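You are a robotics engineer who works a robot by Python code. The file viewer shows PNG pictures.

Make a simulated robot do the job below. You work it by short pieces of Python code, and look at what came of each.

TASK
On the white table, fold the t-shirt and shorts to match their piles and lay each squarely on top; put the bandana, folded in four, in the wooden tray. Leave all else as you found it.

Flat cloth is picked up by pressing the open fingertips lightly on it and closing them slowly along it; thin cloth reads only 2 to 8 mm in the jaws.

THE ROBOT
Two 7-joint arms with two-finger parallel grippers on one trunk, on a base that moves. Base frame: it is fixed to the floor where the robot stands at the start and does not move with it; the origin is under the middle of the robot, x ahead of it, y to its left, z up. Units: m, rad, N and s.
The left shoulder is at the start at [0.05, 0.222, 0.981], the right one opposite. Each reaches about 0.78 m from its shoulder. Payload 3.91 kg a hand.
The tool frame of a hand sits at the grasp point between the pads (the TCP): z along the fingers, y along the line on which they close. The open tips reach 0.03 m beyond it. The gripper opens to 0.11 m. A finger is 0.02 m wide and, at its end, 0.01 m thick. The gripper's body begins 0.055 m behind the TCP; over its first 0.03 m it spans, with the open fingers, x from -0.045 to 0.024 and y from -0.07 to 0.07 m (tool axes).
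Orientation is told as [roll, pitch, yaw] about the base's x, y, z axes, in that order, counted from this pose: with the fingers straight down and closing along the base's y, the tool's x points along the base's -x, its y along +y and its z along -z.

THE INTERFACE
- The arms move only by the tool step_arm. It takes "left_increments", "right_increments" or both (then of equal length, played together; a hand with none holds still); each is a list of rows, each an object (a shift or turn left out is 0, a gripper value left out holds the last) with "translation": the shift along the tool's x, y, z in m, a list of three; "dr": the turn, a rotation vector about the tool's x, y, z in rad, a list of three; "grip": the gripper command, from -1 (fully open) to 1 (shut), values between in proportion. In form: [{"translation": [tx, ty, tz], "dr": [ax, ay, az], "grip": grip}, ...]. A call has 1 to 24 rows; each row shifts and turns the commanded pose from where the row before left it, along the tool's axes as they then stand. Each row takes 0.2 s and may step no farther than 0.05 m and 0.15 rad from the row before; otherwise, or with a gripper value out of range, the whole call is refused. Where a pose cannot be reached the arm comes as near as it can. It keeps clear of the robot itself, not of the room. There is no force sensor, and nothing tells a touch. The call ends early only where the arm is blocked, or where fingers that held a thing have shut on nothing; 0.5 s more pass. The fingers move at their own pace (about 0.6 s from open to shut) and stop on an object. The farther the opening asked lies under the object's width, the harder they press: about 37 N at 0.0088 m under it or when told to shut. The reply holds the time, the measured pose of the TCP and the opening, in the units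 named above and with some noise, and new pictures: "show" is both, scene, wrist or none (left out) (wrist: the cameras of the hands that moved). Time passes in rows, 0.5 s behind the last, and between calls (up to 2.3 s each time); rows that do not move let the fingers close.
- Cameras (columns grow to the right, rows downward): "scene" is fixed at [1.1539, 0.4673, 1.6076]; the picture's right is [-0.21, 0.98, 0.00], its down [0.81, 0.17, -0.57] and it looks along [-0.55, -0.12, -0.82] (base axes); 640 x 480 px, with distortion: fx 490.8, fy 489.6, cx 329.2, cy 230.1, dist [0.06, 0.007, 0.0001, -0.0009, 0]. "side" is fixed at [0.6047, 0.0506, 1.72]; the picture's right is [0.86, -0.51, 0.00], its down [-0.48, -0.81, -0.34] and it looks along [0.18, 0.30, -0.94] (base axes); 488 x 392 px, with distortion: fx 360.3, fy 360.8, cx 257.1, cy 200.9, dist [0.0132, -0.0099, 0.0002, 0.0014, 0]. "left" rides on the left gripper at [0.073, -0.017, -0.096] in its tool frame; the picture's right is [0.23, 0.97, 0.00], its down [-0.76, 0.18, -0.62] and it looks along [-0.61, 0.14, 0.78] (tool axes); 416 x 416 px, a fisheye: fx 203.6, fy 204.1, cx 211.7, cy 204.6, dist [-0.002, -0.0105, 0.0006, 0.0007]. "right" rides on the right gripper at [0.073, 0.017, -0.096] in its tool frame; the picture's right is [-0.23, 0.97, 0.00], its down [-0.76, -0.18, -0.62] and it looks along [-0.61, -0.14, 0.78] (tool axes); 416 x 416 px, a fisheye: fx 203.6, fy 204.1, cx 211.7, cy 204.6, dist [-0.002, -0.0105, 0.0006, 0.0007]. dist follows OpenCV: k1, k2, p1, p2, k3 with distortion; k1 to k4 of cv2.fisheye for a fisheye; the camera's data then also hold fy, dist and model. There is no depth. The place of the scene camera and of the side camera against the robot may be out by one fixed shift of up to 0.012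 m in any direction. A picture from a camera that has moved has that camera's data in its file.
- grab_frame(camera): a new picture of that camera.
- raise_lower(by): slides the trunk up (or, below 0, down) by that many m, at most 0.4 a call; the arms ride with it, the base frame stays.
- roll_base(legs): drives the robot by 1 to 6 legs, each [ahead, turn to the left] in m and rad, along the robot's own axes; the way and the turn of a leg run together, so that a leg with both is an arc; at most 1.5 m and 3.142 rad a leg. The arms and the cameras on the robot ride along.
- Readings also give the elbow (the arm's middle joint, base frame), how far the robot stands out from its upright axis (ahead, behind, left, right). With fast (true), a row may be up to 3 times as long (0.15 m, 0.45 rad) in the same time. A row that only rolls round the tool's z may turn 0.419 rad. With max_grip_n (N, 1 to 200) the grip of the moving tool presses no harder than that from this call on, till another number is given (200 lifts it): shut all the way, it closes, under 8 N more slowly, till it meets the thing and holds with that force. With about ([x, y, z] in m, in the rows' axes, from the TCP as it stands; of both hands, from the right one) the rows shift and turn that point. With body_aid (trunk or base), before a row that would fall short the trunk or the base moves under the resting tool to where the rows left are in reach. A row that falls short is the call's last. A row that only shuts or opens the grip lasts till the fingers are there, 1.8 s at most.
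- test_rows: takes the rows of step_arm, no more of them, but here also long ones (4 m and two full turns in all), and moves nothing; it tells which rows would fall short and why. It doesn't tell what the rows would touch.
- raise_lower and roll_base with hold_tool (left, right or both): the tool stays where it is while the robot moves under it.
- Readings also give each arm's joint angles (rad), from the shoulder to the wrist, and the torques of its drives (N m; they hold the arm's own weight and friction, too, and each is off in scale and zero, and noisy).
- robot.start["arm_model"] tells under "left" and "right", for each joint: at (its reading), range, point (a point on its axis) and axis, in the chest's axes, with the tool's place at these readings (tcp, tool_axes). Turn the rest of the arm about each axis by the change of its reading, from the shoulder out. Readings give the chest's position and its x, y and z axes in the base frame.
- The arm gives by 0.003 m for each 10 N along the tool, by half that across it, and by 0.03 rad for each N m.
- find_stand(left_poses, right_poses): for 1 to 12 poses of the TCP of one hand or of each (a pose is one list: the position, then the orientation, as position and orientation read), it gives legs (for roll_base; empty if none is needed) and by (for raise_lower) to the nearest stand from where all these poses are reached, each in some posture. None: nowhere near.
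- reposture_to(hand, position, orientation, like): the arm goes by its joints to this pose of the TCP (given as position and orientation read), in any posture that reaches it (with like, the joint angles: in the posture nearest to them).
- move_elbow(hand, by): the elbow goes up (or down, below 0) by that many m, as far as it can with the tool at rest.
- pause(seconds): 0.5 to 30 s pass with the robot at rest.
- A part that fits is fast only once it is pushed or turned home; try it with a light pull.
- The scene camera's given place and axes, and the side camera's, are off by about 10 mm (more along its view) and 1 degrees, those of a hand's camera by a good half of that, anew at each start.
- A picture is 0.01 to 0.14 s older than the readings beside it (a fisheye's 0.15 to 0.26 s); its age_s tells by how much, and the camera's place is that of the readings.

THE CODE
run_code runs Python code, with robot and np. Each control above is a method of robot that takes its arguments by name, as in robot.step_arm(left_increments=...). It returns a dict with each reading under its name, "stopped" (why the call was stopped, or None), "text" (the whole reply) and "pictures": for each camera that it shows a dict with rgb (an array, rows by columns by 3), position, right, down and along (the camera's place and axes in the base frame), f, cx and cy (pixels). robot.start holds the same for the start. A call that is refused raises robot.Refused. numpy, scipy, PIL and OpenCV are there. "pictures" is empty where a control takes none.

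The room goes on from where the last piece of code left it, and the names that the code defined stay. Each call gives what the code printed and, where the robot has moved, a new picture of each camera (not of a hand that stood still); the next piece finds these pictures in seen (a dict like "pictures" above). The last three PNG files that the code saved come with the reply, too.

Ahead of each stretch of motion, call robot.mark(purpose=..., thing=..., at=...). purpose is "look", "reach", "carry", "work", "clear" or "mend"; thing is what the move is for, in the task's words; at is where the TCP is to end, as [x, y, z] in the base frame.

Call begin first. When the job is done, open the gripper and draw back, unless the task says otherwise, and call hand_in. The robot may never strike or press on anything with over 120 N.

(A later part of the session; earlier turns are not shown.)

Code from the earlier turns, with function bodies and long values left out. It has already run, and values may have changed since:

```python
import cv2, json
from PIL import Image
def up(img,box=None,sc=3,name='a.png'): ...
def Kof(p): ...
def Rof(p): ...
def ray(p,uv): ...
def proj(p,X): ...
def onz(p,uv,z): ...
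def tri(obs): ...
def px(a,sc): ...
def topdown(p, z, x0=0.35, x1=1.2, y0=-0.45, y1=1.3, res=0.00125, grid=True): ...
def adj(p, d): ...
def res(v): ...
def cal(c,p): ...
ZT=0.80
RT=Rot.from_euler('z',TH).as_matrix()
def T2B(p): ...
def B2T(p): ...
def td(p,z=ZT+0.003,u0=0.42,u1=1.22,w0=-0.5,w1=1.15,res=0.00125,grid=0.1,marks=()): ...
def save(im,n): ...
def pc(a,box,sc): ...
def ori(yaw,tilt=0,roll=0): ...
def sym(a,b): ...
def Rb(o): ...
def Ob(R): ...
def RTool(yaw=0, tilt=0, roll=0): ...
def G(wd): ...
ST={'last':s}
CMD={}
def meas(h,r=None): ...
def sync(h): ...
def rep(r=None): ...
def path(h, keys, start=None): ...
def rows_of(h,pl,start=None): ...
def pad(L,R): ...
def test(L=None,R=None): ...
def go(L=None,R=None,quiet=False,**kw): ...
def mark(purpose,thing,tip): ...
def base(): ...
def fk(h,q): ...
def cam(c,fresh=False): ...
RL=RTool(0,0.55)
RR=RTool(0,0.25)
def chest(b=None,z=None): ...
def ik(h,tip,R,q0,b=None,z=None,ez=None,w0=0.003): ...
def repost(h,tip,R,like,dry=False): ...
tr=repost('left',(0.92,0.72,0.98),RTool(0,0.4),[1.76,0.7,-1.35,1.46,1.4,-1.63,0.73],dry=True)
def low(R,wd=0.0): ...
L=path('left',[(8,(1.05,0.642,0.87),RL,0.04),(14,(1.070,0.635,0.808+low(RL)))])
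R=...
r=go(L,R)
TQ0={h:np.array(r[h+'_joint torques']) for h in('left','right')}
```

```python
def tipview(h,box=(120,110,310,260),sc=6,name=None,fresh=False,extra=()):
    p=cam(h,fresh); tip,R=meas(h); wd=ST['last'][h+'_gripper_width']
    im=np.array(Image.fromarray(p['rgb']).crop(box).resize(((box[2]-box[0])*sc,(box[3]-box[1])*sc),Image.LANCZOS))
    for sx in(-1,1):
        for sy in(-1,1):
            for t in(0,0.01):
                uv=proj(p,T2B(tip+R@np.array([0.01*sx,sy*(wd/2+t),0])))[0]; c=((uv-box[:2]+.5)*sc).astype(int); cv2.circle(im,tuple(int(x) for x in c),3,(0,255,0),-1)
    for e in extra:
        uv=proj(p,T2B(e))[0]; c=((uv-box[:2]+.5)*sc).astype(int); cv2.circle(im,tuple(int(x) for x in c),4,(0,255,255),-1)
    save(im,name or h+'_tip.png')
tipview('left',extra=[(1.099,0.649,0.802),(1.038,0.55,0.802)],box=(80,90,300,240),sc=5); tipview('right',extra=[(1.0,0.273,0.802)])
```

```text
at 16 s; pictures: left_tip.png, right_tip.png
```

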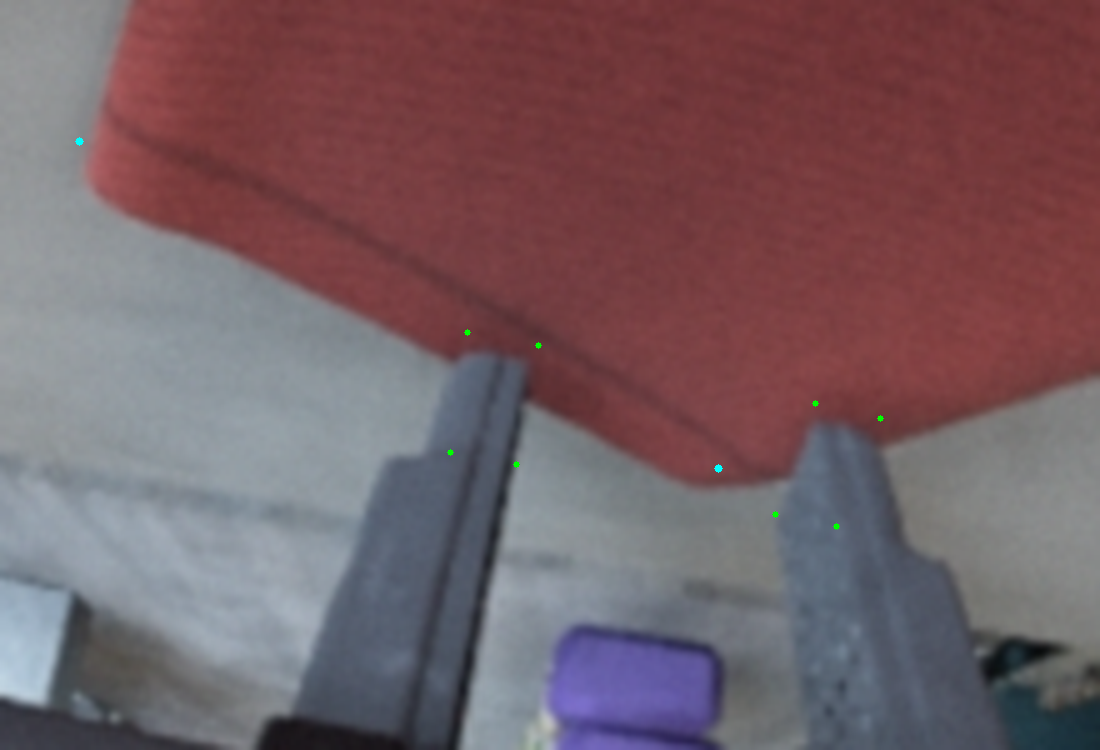

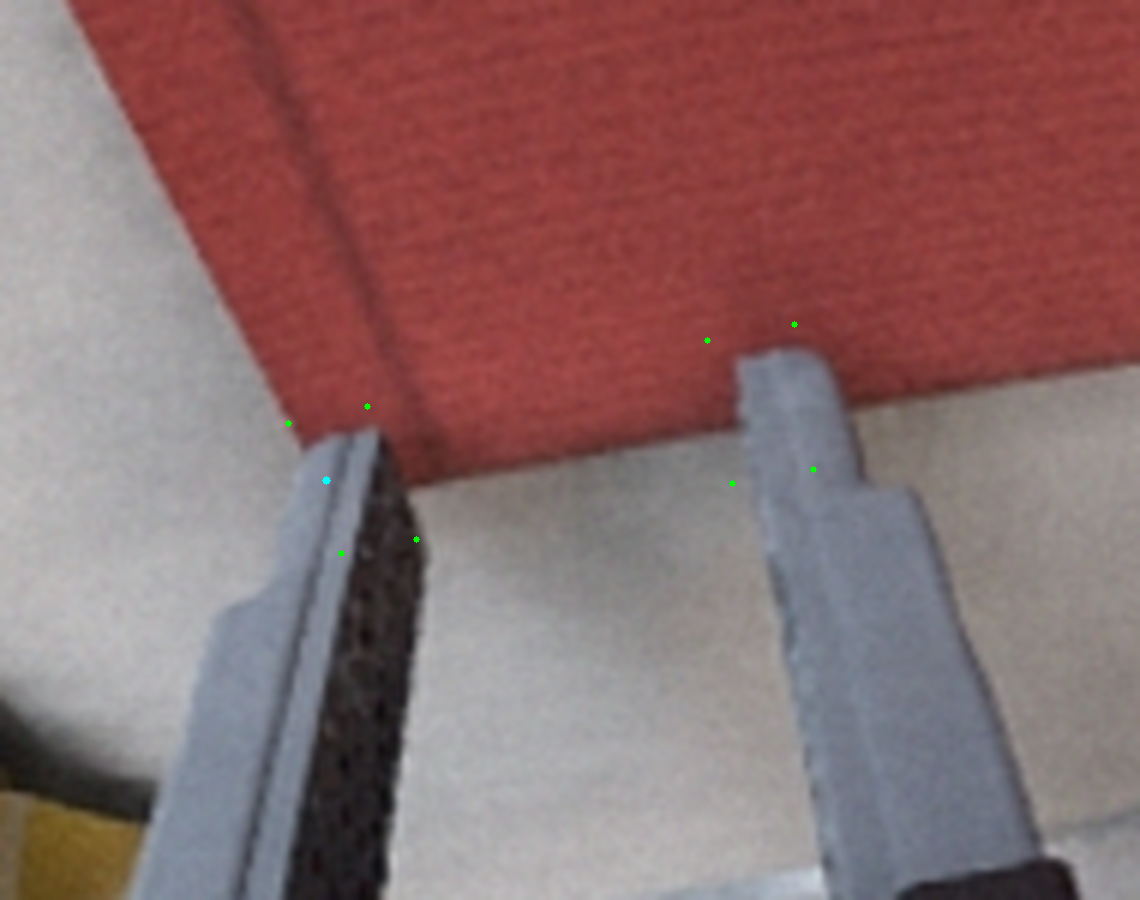

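```python
def force(h,tq0,r=None):
    r=r or ST['last']; q=np.array(r[h+'_joint angles']); p,R,pts,ax=fk(h,q); p=p+0.03*R[:,2]
    J=np.cross(ax,p-pts); return (-np.linalg.lstsq(J,np.array(r[h+'_joint torques'])-tq0,rcond=None)[0]).round(1)
L=path('left',[(3,(1.064,0.635,0.800+low(RL)))])
R=path('right',[(3,(0.989,0.308,0.800+low(RR)))])
r=go(L,R); print(r['left_joint torques'],r['right_joint torques'],force('left',TQ0['left']),force('right',TQ0['right']))
```

```text
t 16.9 stopped None base [0.347 0.498] 0.004 chest z 0.9817
  left tip [1.0644 0.6349 0.807 ] rpy [ 0.004 -0.553 -0.004] err [ 0.4 -0.1  1.7] w 0.04 q [1.522, 0.201, -1.37, 0.735, 1.112, -1.185, 0.557] elb [0.69 0.76 0.97]
  right tip [0.9895 0.3073 0.805 ] rpy [ 0.    -0.257  0.001] err [ 0.5 -0.7  2.5] w 0.04 q [1.723, 0.398, -1.761, 0.942, -1.513, 1.328, -2.59] elb [0.68 0.18 1.02]
[14.37, 0.24, 3.0, 1.08, -0.02, 0.12, -0.03] [11.81, 0.33, 3.15, -0.04, 0.33, 0.31, 0.12] [-0.6 -0.2  3.6] [ 0.4 -0.7  4.4]
at 17 s; pictures: scene, right, left, side
```

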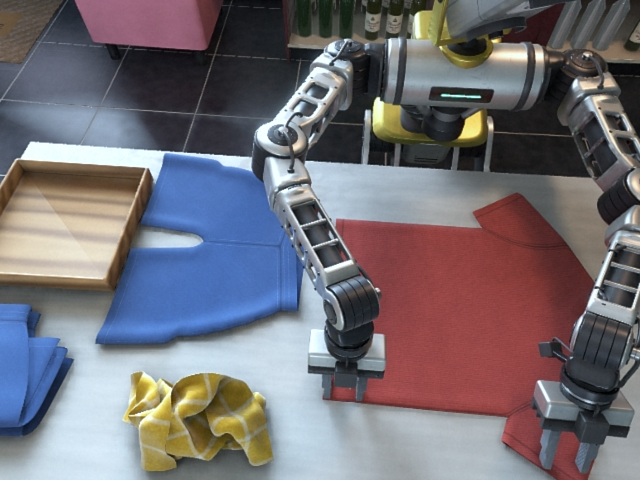

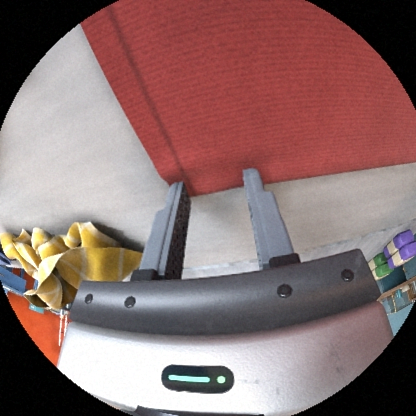

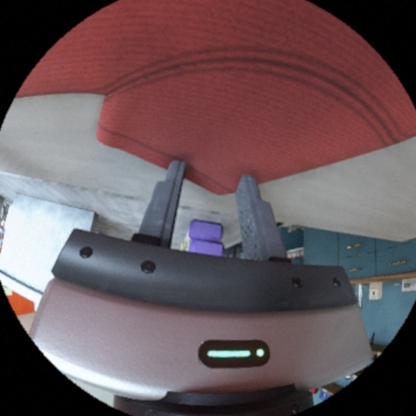

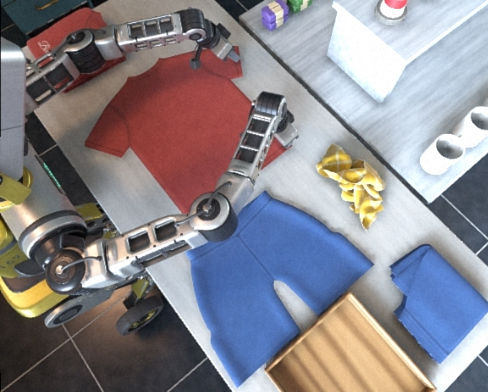

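```python
mark('work','t-shirt',(0.77,0.635,0.82))
pL=CMD['left'][0];pR=CMD['right'][0]
L=path('left',[(7,pL,None,0.008),(8,pL,None,0.0),(9,pL,None,0.0)])
R=path('right',[(7,pR+[0,0.012,0],None,0.008),(8,None,None,0.0),(9,None,None,0.0)])
r=go(L,R); print(force('left',TQ0['left']),force('right',TQ0['right']))
```

```text
t 19.6 stopped None base [0.347 0.498] 0.004 chest z 0.9816
  left tip [1.064  0.6343 0.807 ] rpy [-0.    -0.555 -0.006] err [-0.  -0.7  1.8] w 0.0029 q [1.518, 0.204, -1.368, 0.742, 1.11, -1.183, 0.557] elb [0.69 0.76 0.97]
  right tip [0.9889 0.3195 0.8051] rpy [ 0.007 -0.257 -0.001] err [-0.1 -0.5  2.6] w 0.0036 q [1.721, 0.377, -1.758, 0.941, -1.513, 1.326, -2.571] elb [0.68 0.18 1.02]
[-1.5  0.2  3.5] [-0.1  0.5  4.8]
at 20 s; pictures: scene, right, left, side
```

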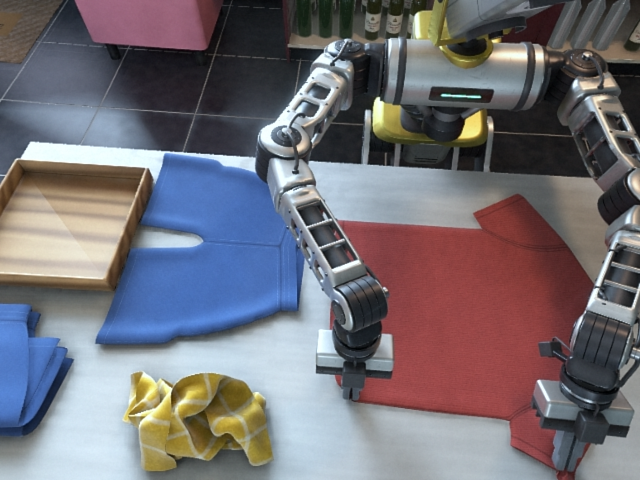

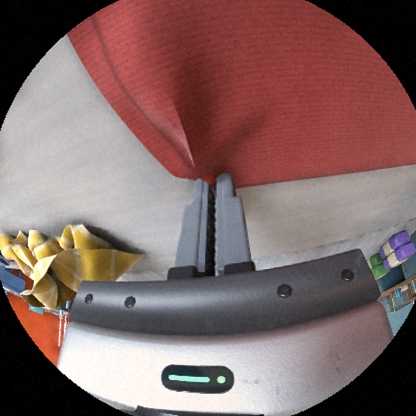

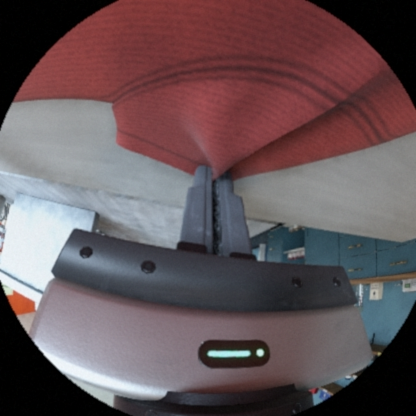

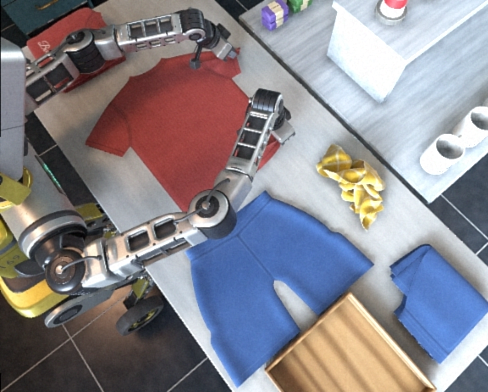

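```python
L=path('left',[(3,(1.035,0.635,0.865)),(7,(0.965,0.635,0.92),RTool(0,0.7)),(11,(0.88,0.635,0.915),RTool(0,0.75))])
R=path('right',[(3,(0.975,0.319,0.835),RTool(0,0.4)),(7,(0.94,0.318,0.865),RTool(0,0.6)),(11,(0.90,0.317,0.865),RTool(0,0.75))])
r=test(L,R)
if 'every row' in r['text']: go(L,R)
```

```text
left max step 0.025 0.038 rows 11
right max step 0.014 0.05 rows 11
every row is in reach
t 22.3 stopped None base [0.347 0.498] 0.004 chest z 0.9817
  left tip [0.8803 0.6352 0.9145] rpy [ 0.004 -0.747 -0.004] err [ 0.3  0.2 -0.5] w 0.0029 q [1.66, 0.709, -1.353, 1.965, 1.033, -1.546, 1.201] elb [0.63 0.9  1.01]
  right tip [0.8998 0.3163 0.8645] rpy [ 0.005 -0.751 -0.002] err [-0.2 -0.7 -0.5] w 0.0035 q [1.932, 0.822, -1.862, 1.965, -2.072, 1.168, -1.85] elb [0.6  0.07 1.05]
at 22 s; pictures: scene, right, left, side
```

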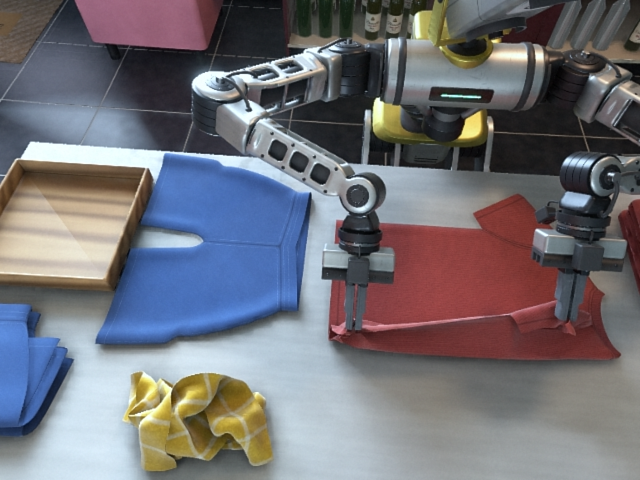

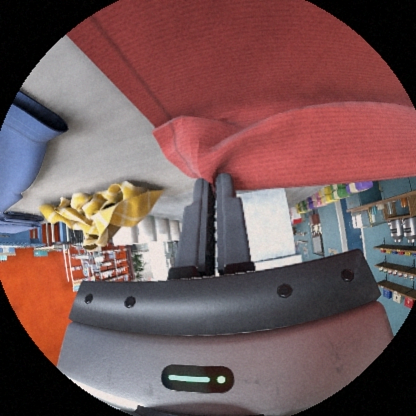

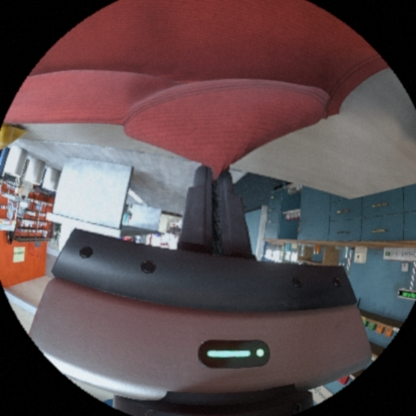

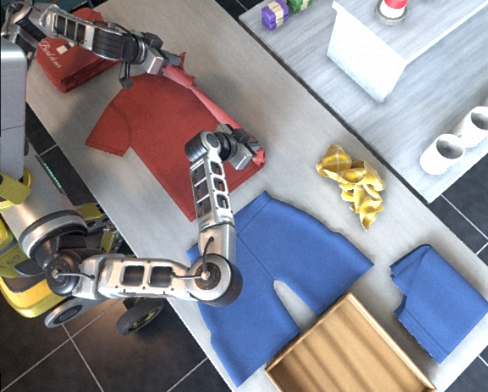

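```python
def views(u0,u1,w0,w1,z=ZT+0.005,res=0.0008,grid=0.05,cs=('scene','side'),fresh=False):
    for c in cs: save(td(cam(c,fresh),z=z,u0=u0,u1=u1,w0=w0,w1=w1,res=res,grid=grid),'v_'+c+'.png')
views(0.5,1.1,0.2,0.85)
up(seen['scene']['rgb'],box=(310,260,640,400),sc=4,name='a.png')
```

```text
at 22 s; pictures: v_scene.png, v_side.png, a.png
```

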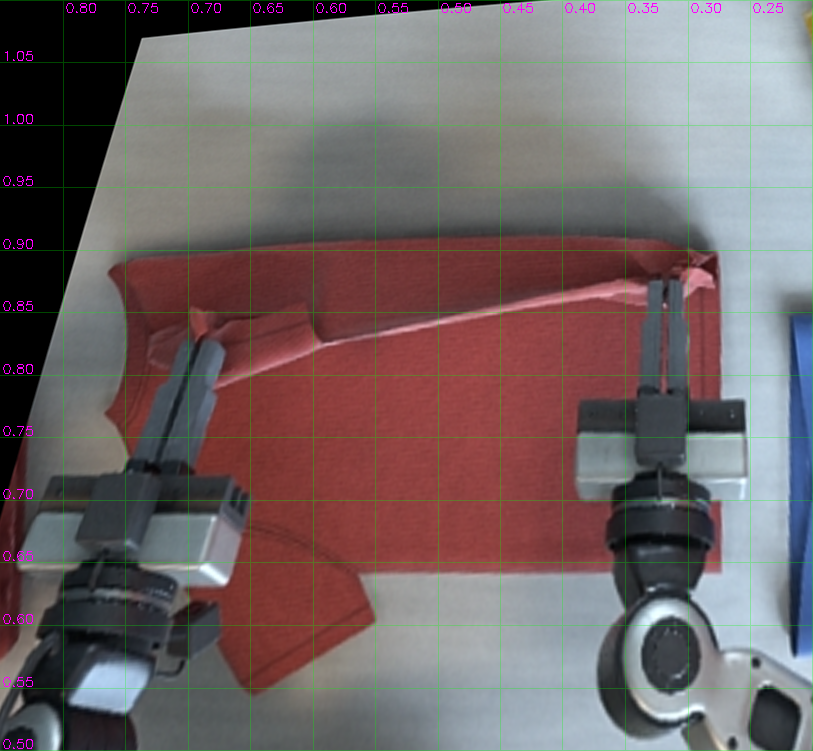

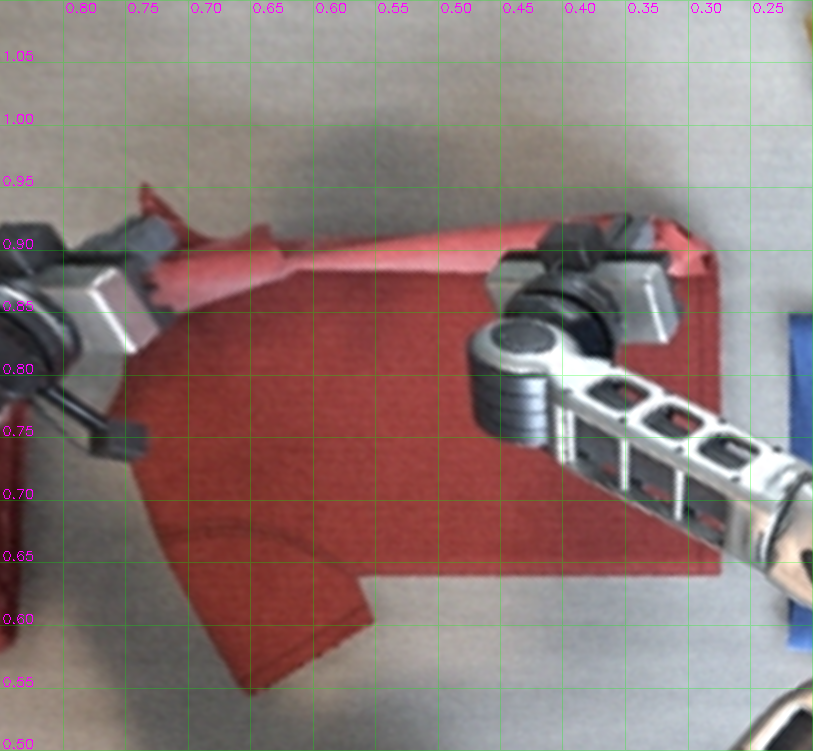

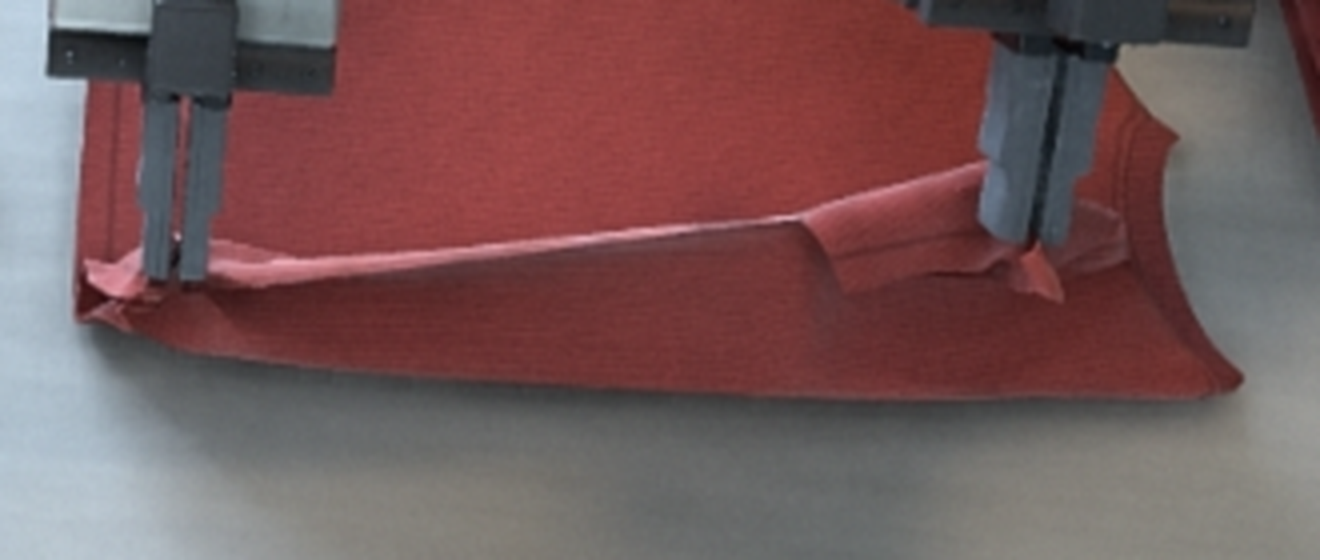

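```python
L=path('left',[(4,(0.855,0.635,0.888),RTool(0,1.0)),(8,(0.825,0.635,0.856),RTool(0,1.15))])
R=path('right',[(4,(0.892,0.317,0.856),RTool(0,1.0)),(8,(0.882,0.317,0.848),RTool(0,1.12))])
r=test(L,R)
if 'every row' in r['text']: go(L,R)
views(0.5,1.1,0.2,0.85,fresh=True)
up(robot.grab_frame(camera='scene')['pictures']['scene']['rgb'],box=(310,240,640,400),sc=4,name='a.png')
```

```text
left max step 0.013 0.063 rows 8
right max step 0.005 0.062 rows 8
every row is in reach
t 25.0 stopped None base [0.347 0.498] 0.004 chest z 0.9818
  left tip [0.8253 0.6343 0.8556] rpy [-0.002 -1.148 -0.002] err [ 0.3 -0.7 -0.4] w 0.0029 q [1.442, 0.822, -1.597, 2.41, 0.272, -1.574, 1.59] elb [0.61 0.92 0.95]
  right tip [0.8817 0.3168 0.8477] rpy [ 0.009 -1.119 -0.009] err [-0.3 -0.2 -0.3] w 0.0035 q [1.782, 0.902, -1.957, 2.234, -2.775, 1.232, -1.442] elb [0.59 0.05 1.02]
at 25 s; pictures: scene, right, left, side, v_scene.png, v_side.png, a.png
```

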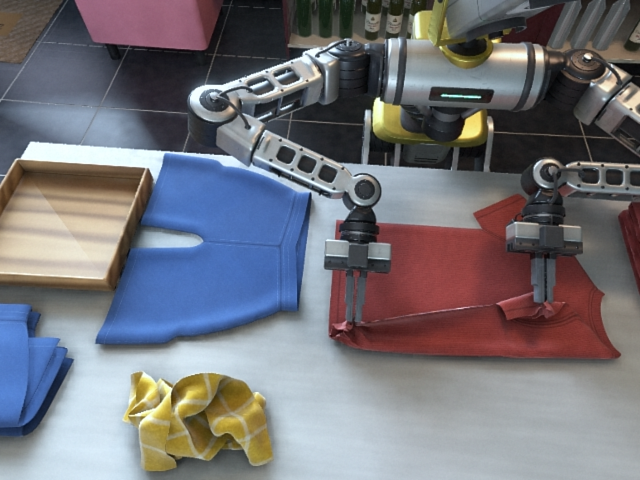

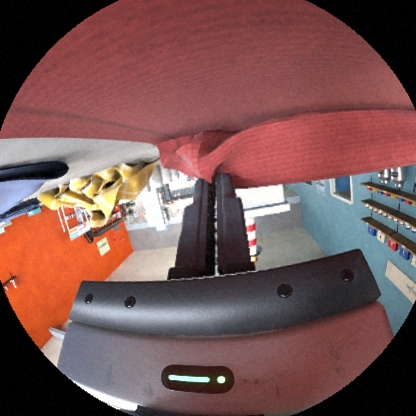

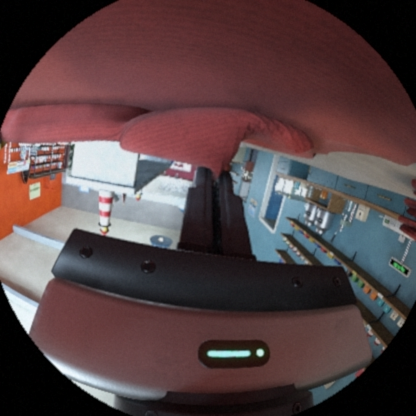

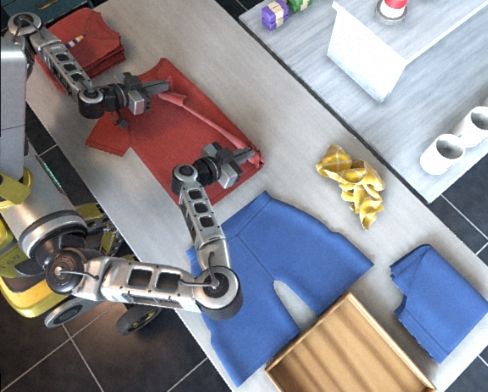

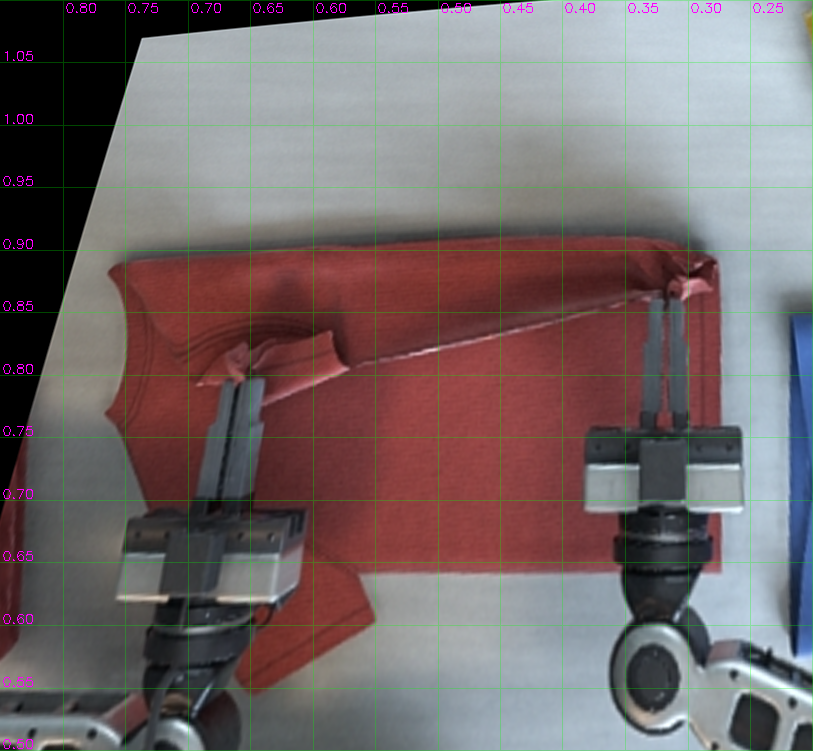

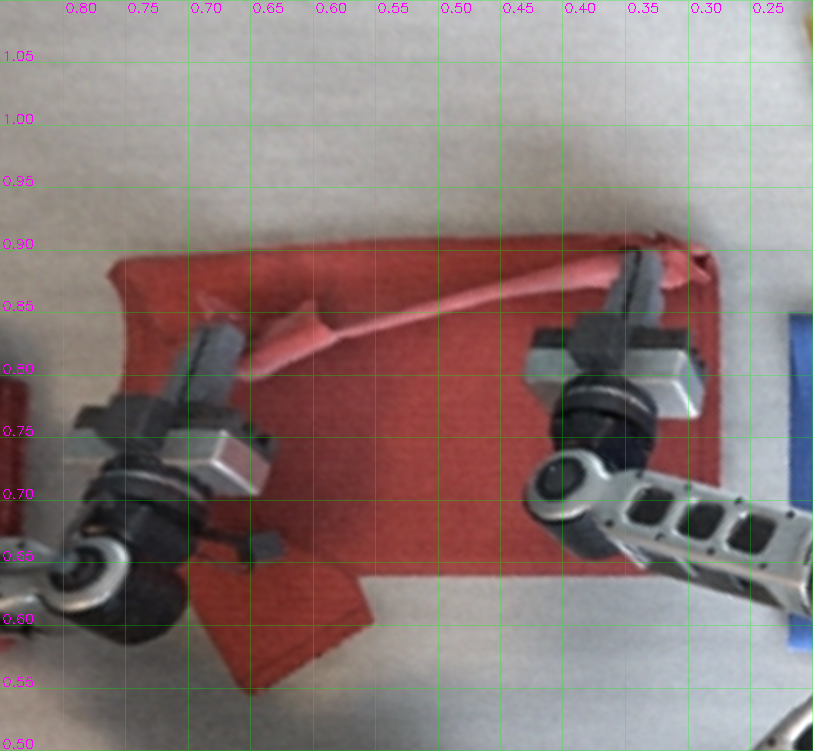

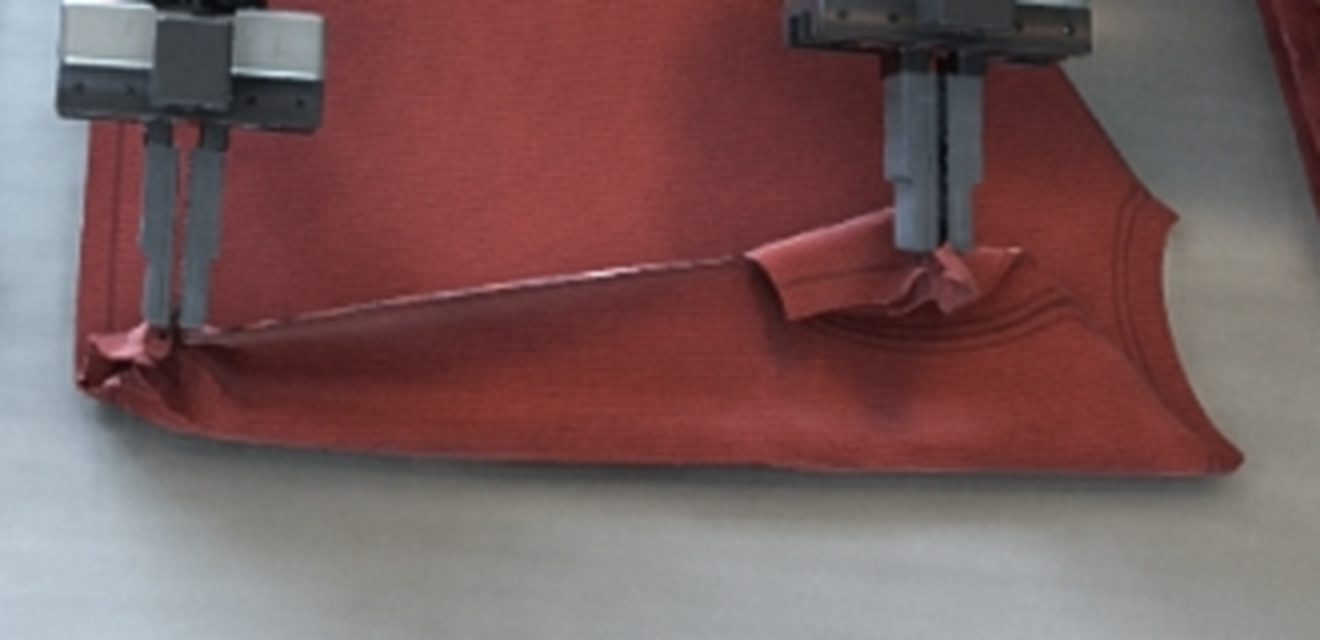

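```python
mark('mend','t-shirt',(0.85,0.64,0.84))
L=path('left',[(4,(0.885,0.642,0.90),RTool(0,1.15)),(8,(0.952,0.648,0.905),RTool(0,1.15)),(13,(0.895,0.648,0.872),RTool(0,1.15)),(16,(0.868,0.645,0.853),RTool(0,1.15))])
R=path('right',[(4,(0.90,0.317,0.852)),(8,(0.925,0.317,0.85)),(13,(0.90,0.317,0.843),RTool(0,1.08)),(16,(0.892,0.317,0.84),RTool(0,1.05))])
r=test(L,R)
if 'every row' in r['text']: go(L,R)
views(0.5,1.1,0.2,0.85,fresh=True)
up(robot.grab_frame(camera='scene')['pictures']['scene']['rgb'],box=(310,240,640,400),sc=4,name='a.png')
```

```text
left max step 0.022 0.0 rows 16
right max step 0.008 0.01 rows 16
every row is in reach
t 28.8 stopped None base [0.347 0.498] 0.004 chest z 0.981
  left tip [0.8679 0.6449 0.8527] rpy [-0.002 -1.148 -0.002] err [-0.1 -0.1 -0.3] w 0.0029 q [1.438, 0.841, -1.578, 2.267, 0.288, -1.421, 1.531] elb [0.61 0.93 0.95]
  right tip [0.8918 0.3172 0.8391] rpy [ 0.005 -1.052 -0.002] err [-0.2  0.2 -0.9] w 0.0035 q [1.785, 0.885, -1.939, 2.169, -2.676, 1.185, -1.501] elb [0.6  0.06 1.02]
at 29 s; pictures: scene, right, left, side, v_scene.png, v_side.png, a.png
```

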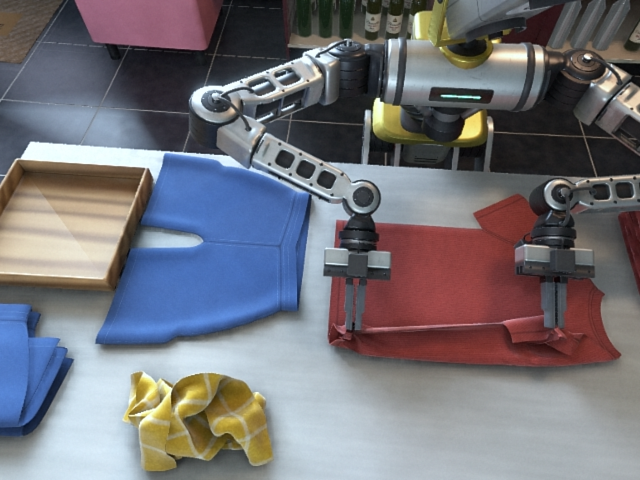

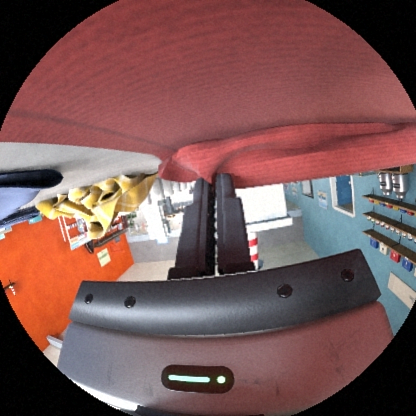

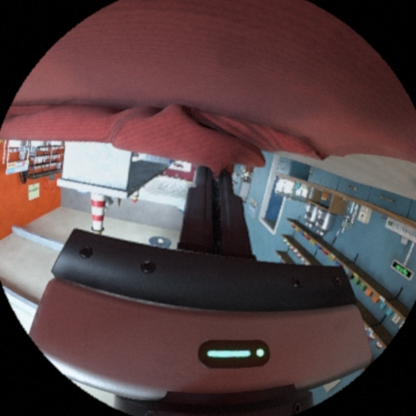

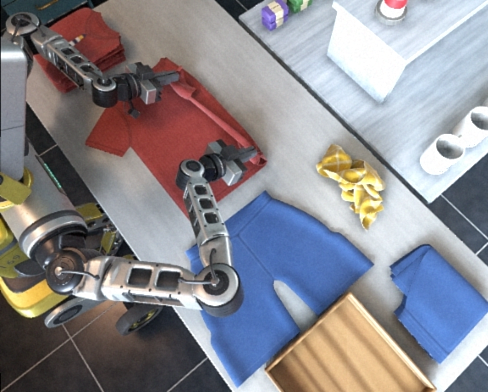

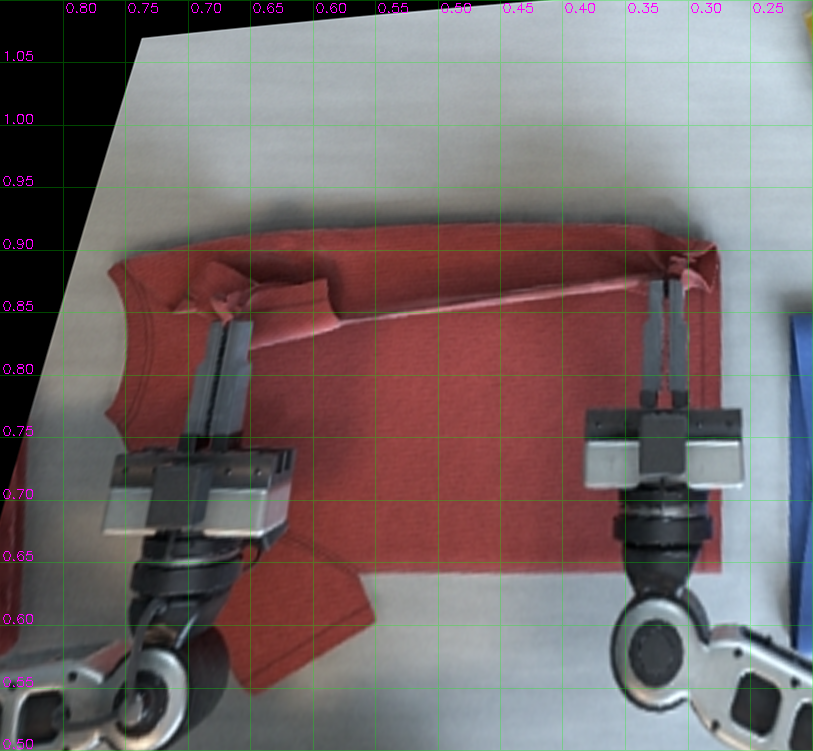

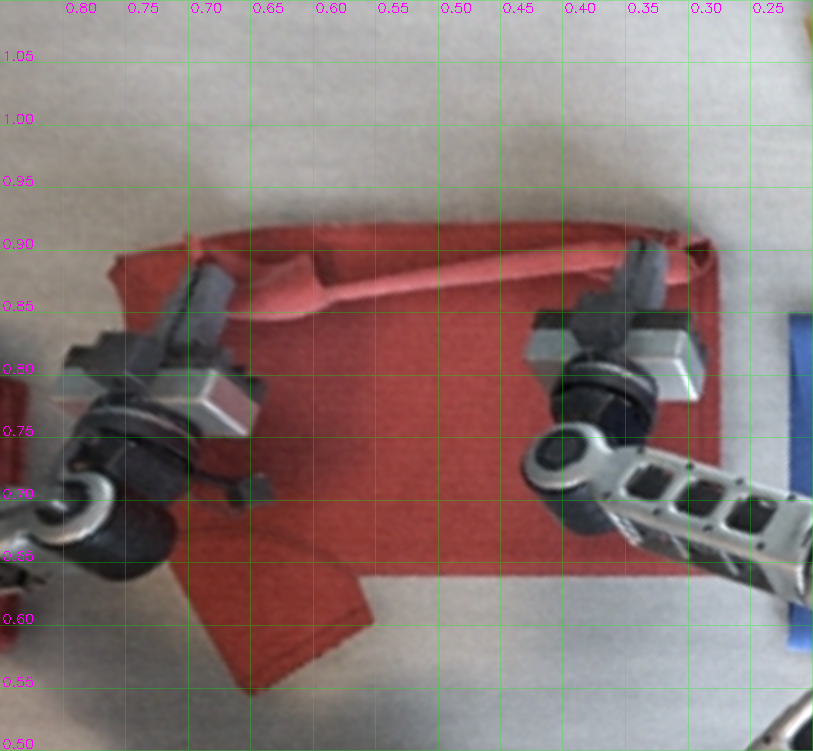

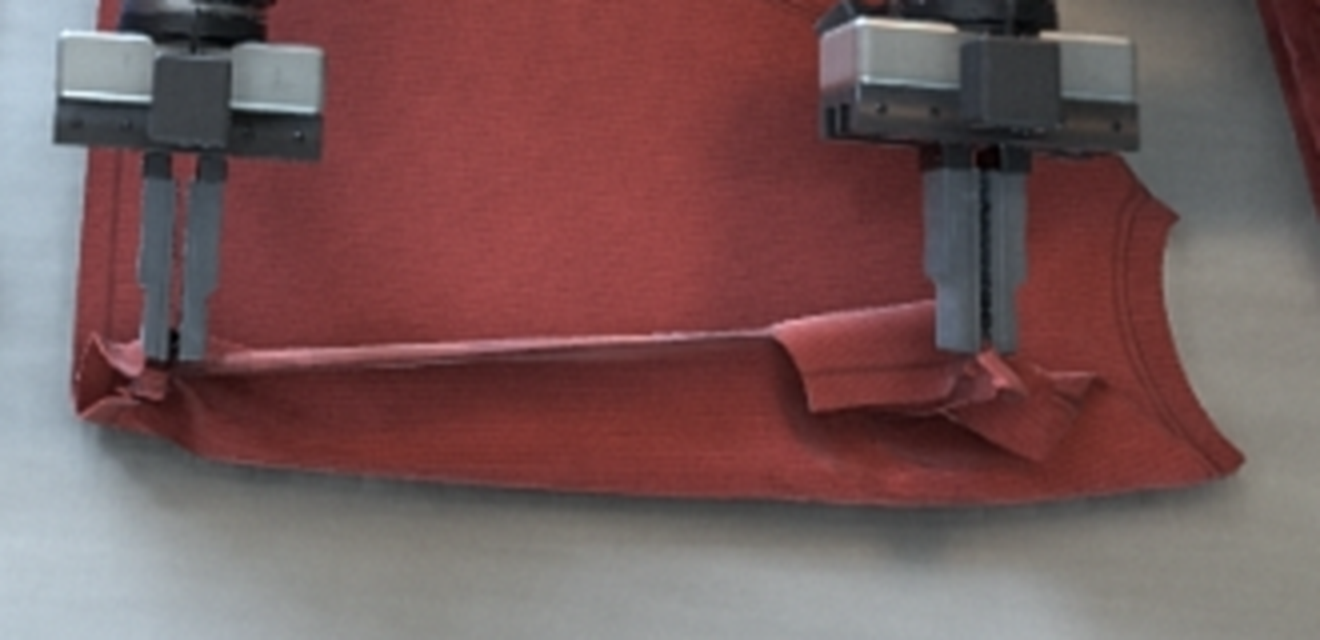

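```python
mark('work','t-shirt',(0.838,0.64,0.838))
L=path('left',[(4,(0.836,0.640,0.838),RTool(0,1.05))])
R=path('right',[(4,(0.876,0.315,0.832),RTool(0,1.0))])
go(L,R,quiet=True)
mark('clear','t-shirt',(0.76,0.64,0.88))
L=path('left',[(2,(0.832,0.640,0.838),None,0.02),(4,(0.81,0.640,0.84),RTool(0,1.0),0.04),(9,(0.75,0.64,0.875),RTool(0,0.6),0.04)])
R=path('right',[(2,(0.873,0.315,0.832),None,0.02),(4,(0.85,0.313,0.834),RTool(0,0.95),0.04),(9,(0.78,0.31,0.87),RTool(0,0.6),0.04)])
r=test(L,R)
if 'every row' in r['text']: go(L,R)
views(0.5,1.1,0.2,0.85,fresh=True)
up(robot.grab_frame(camera='scene')['pictures']['scene']['rgb'],box=(310,240,640,400),sc=4,name='a.png')
```

```text
left max step 0.016 0.08 rows 9
right max step 0.018 0.07 rows 9
every row is in reach
t 32.9 stopped None base [0.347 0.498] 0.004 chest z 0.9823
  left tip [0.75   0.6403 0.875 ] rpy [-0.003 -0.602 -0.001] err [ 0.   0.3 -0. ] w 0.0399 q [1.63, 0.822, -1.307, 2.382, 1.213, -1.723, 1.48] elb [0.61 0.92 1.  ]
  right tip [0.779  0.3099 0.8696] rpy [ 0.005 -0.6   -0.002] err [-1.  -0.1 -0.4] w 0.0405 q [2.054, 0.986, -1.815, 2.325, -1.855, 1.367, -1.761] elb [0.56 0.04 1.06]
at 33 s; pictures: scene, right, left, side, v_scene.png, v_side.png, a.png
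```

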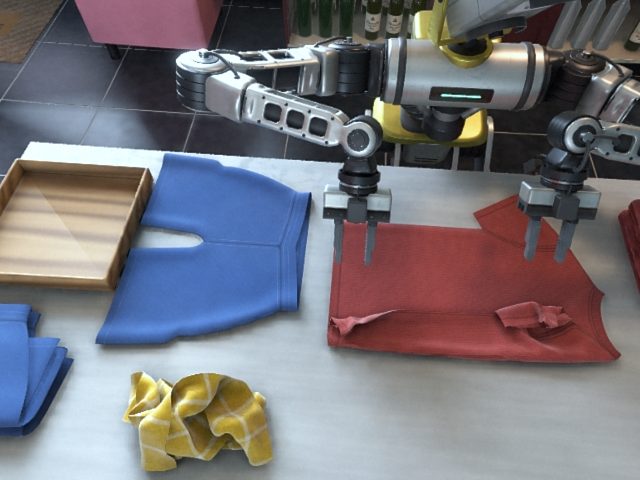

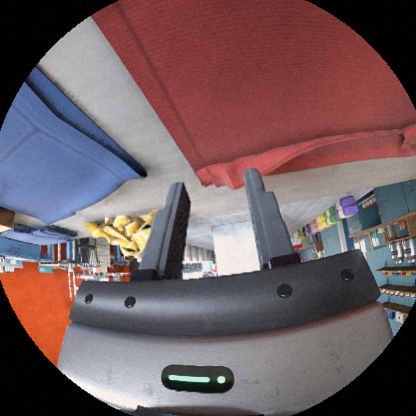

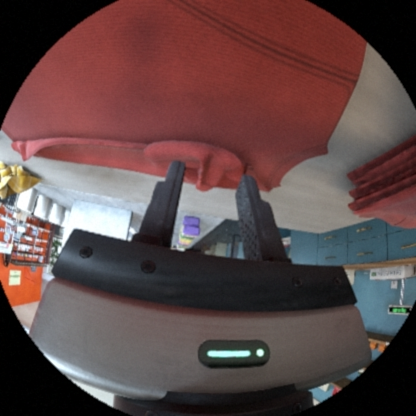

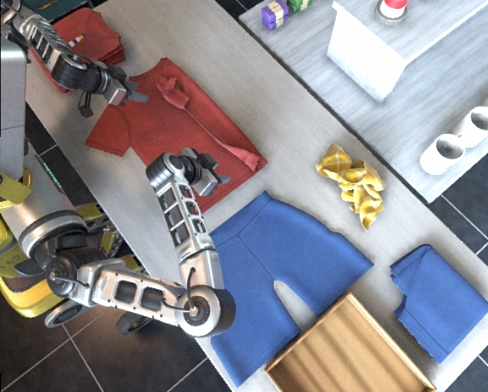

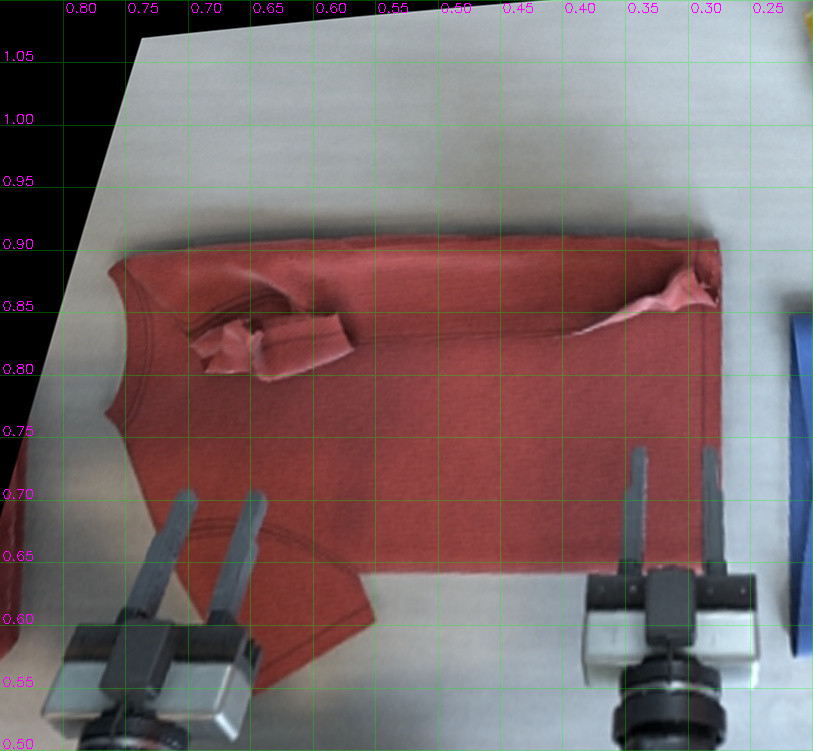

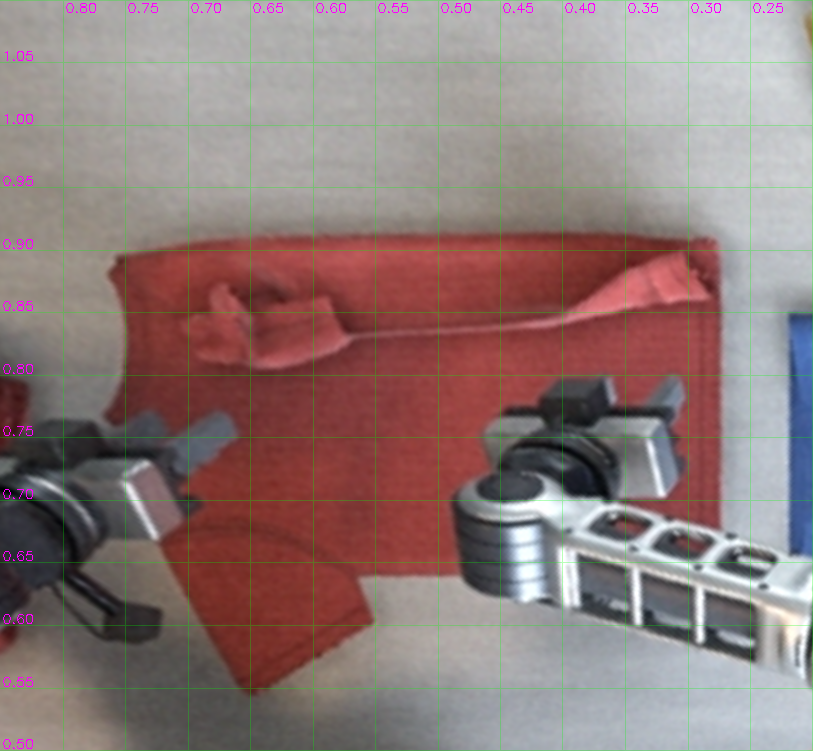

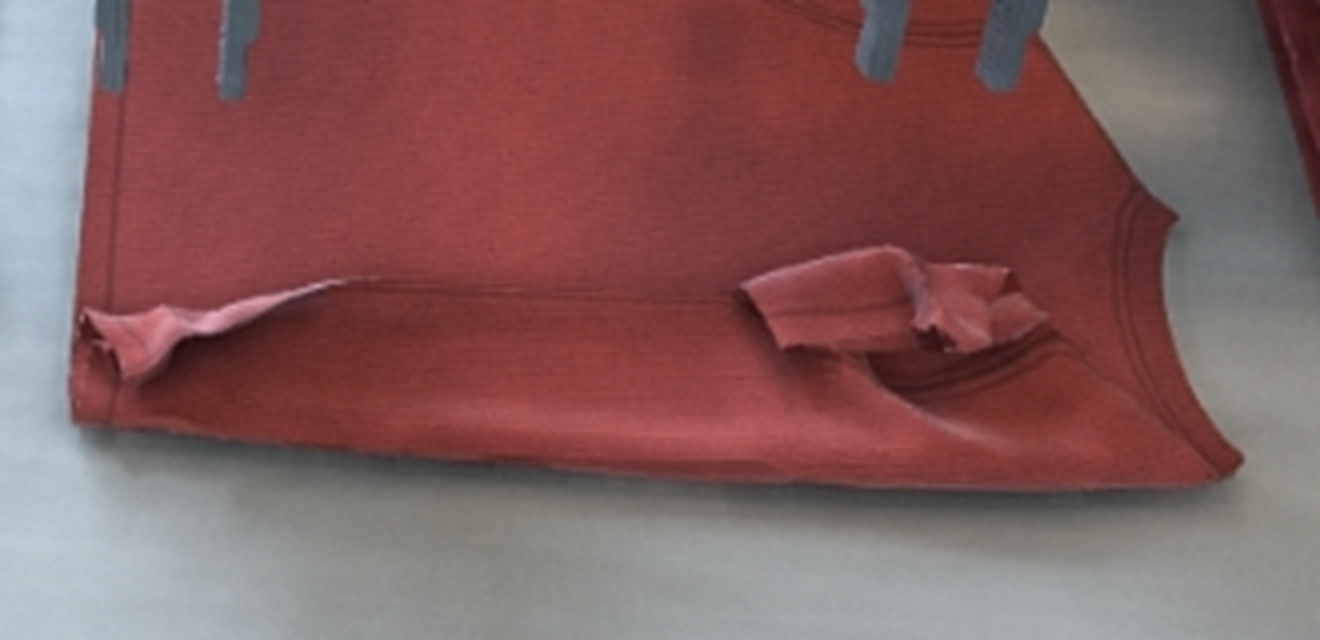

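```python
up(seen['left']['rgb'],box=(110,110,330,220),sc=6,name='a.png')
up(seen['right']['rgb'],box=(170,100,400,220),sc=6,name='b.png')
up(seen['side']['rgb'],box=(140,50,280,190),sc=8,name='c.png')
```

```text
at 33 s; pictures: a.png, b.png, c.png
```

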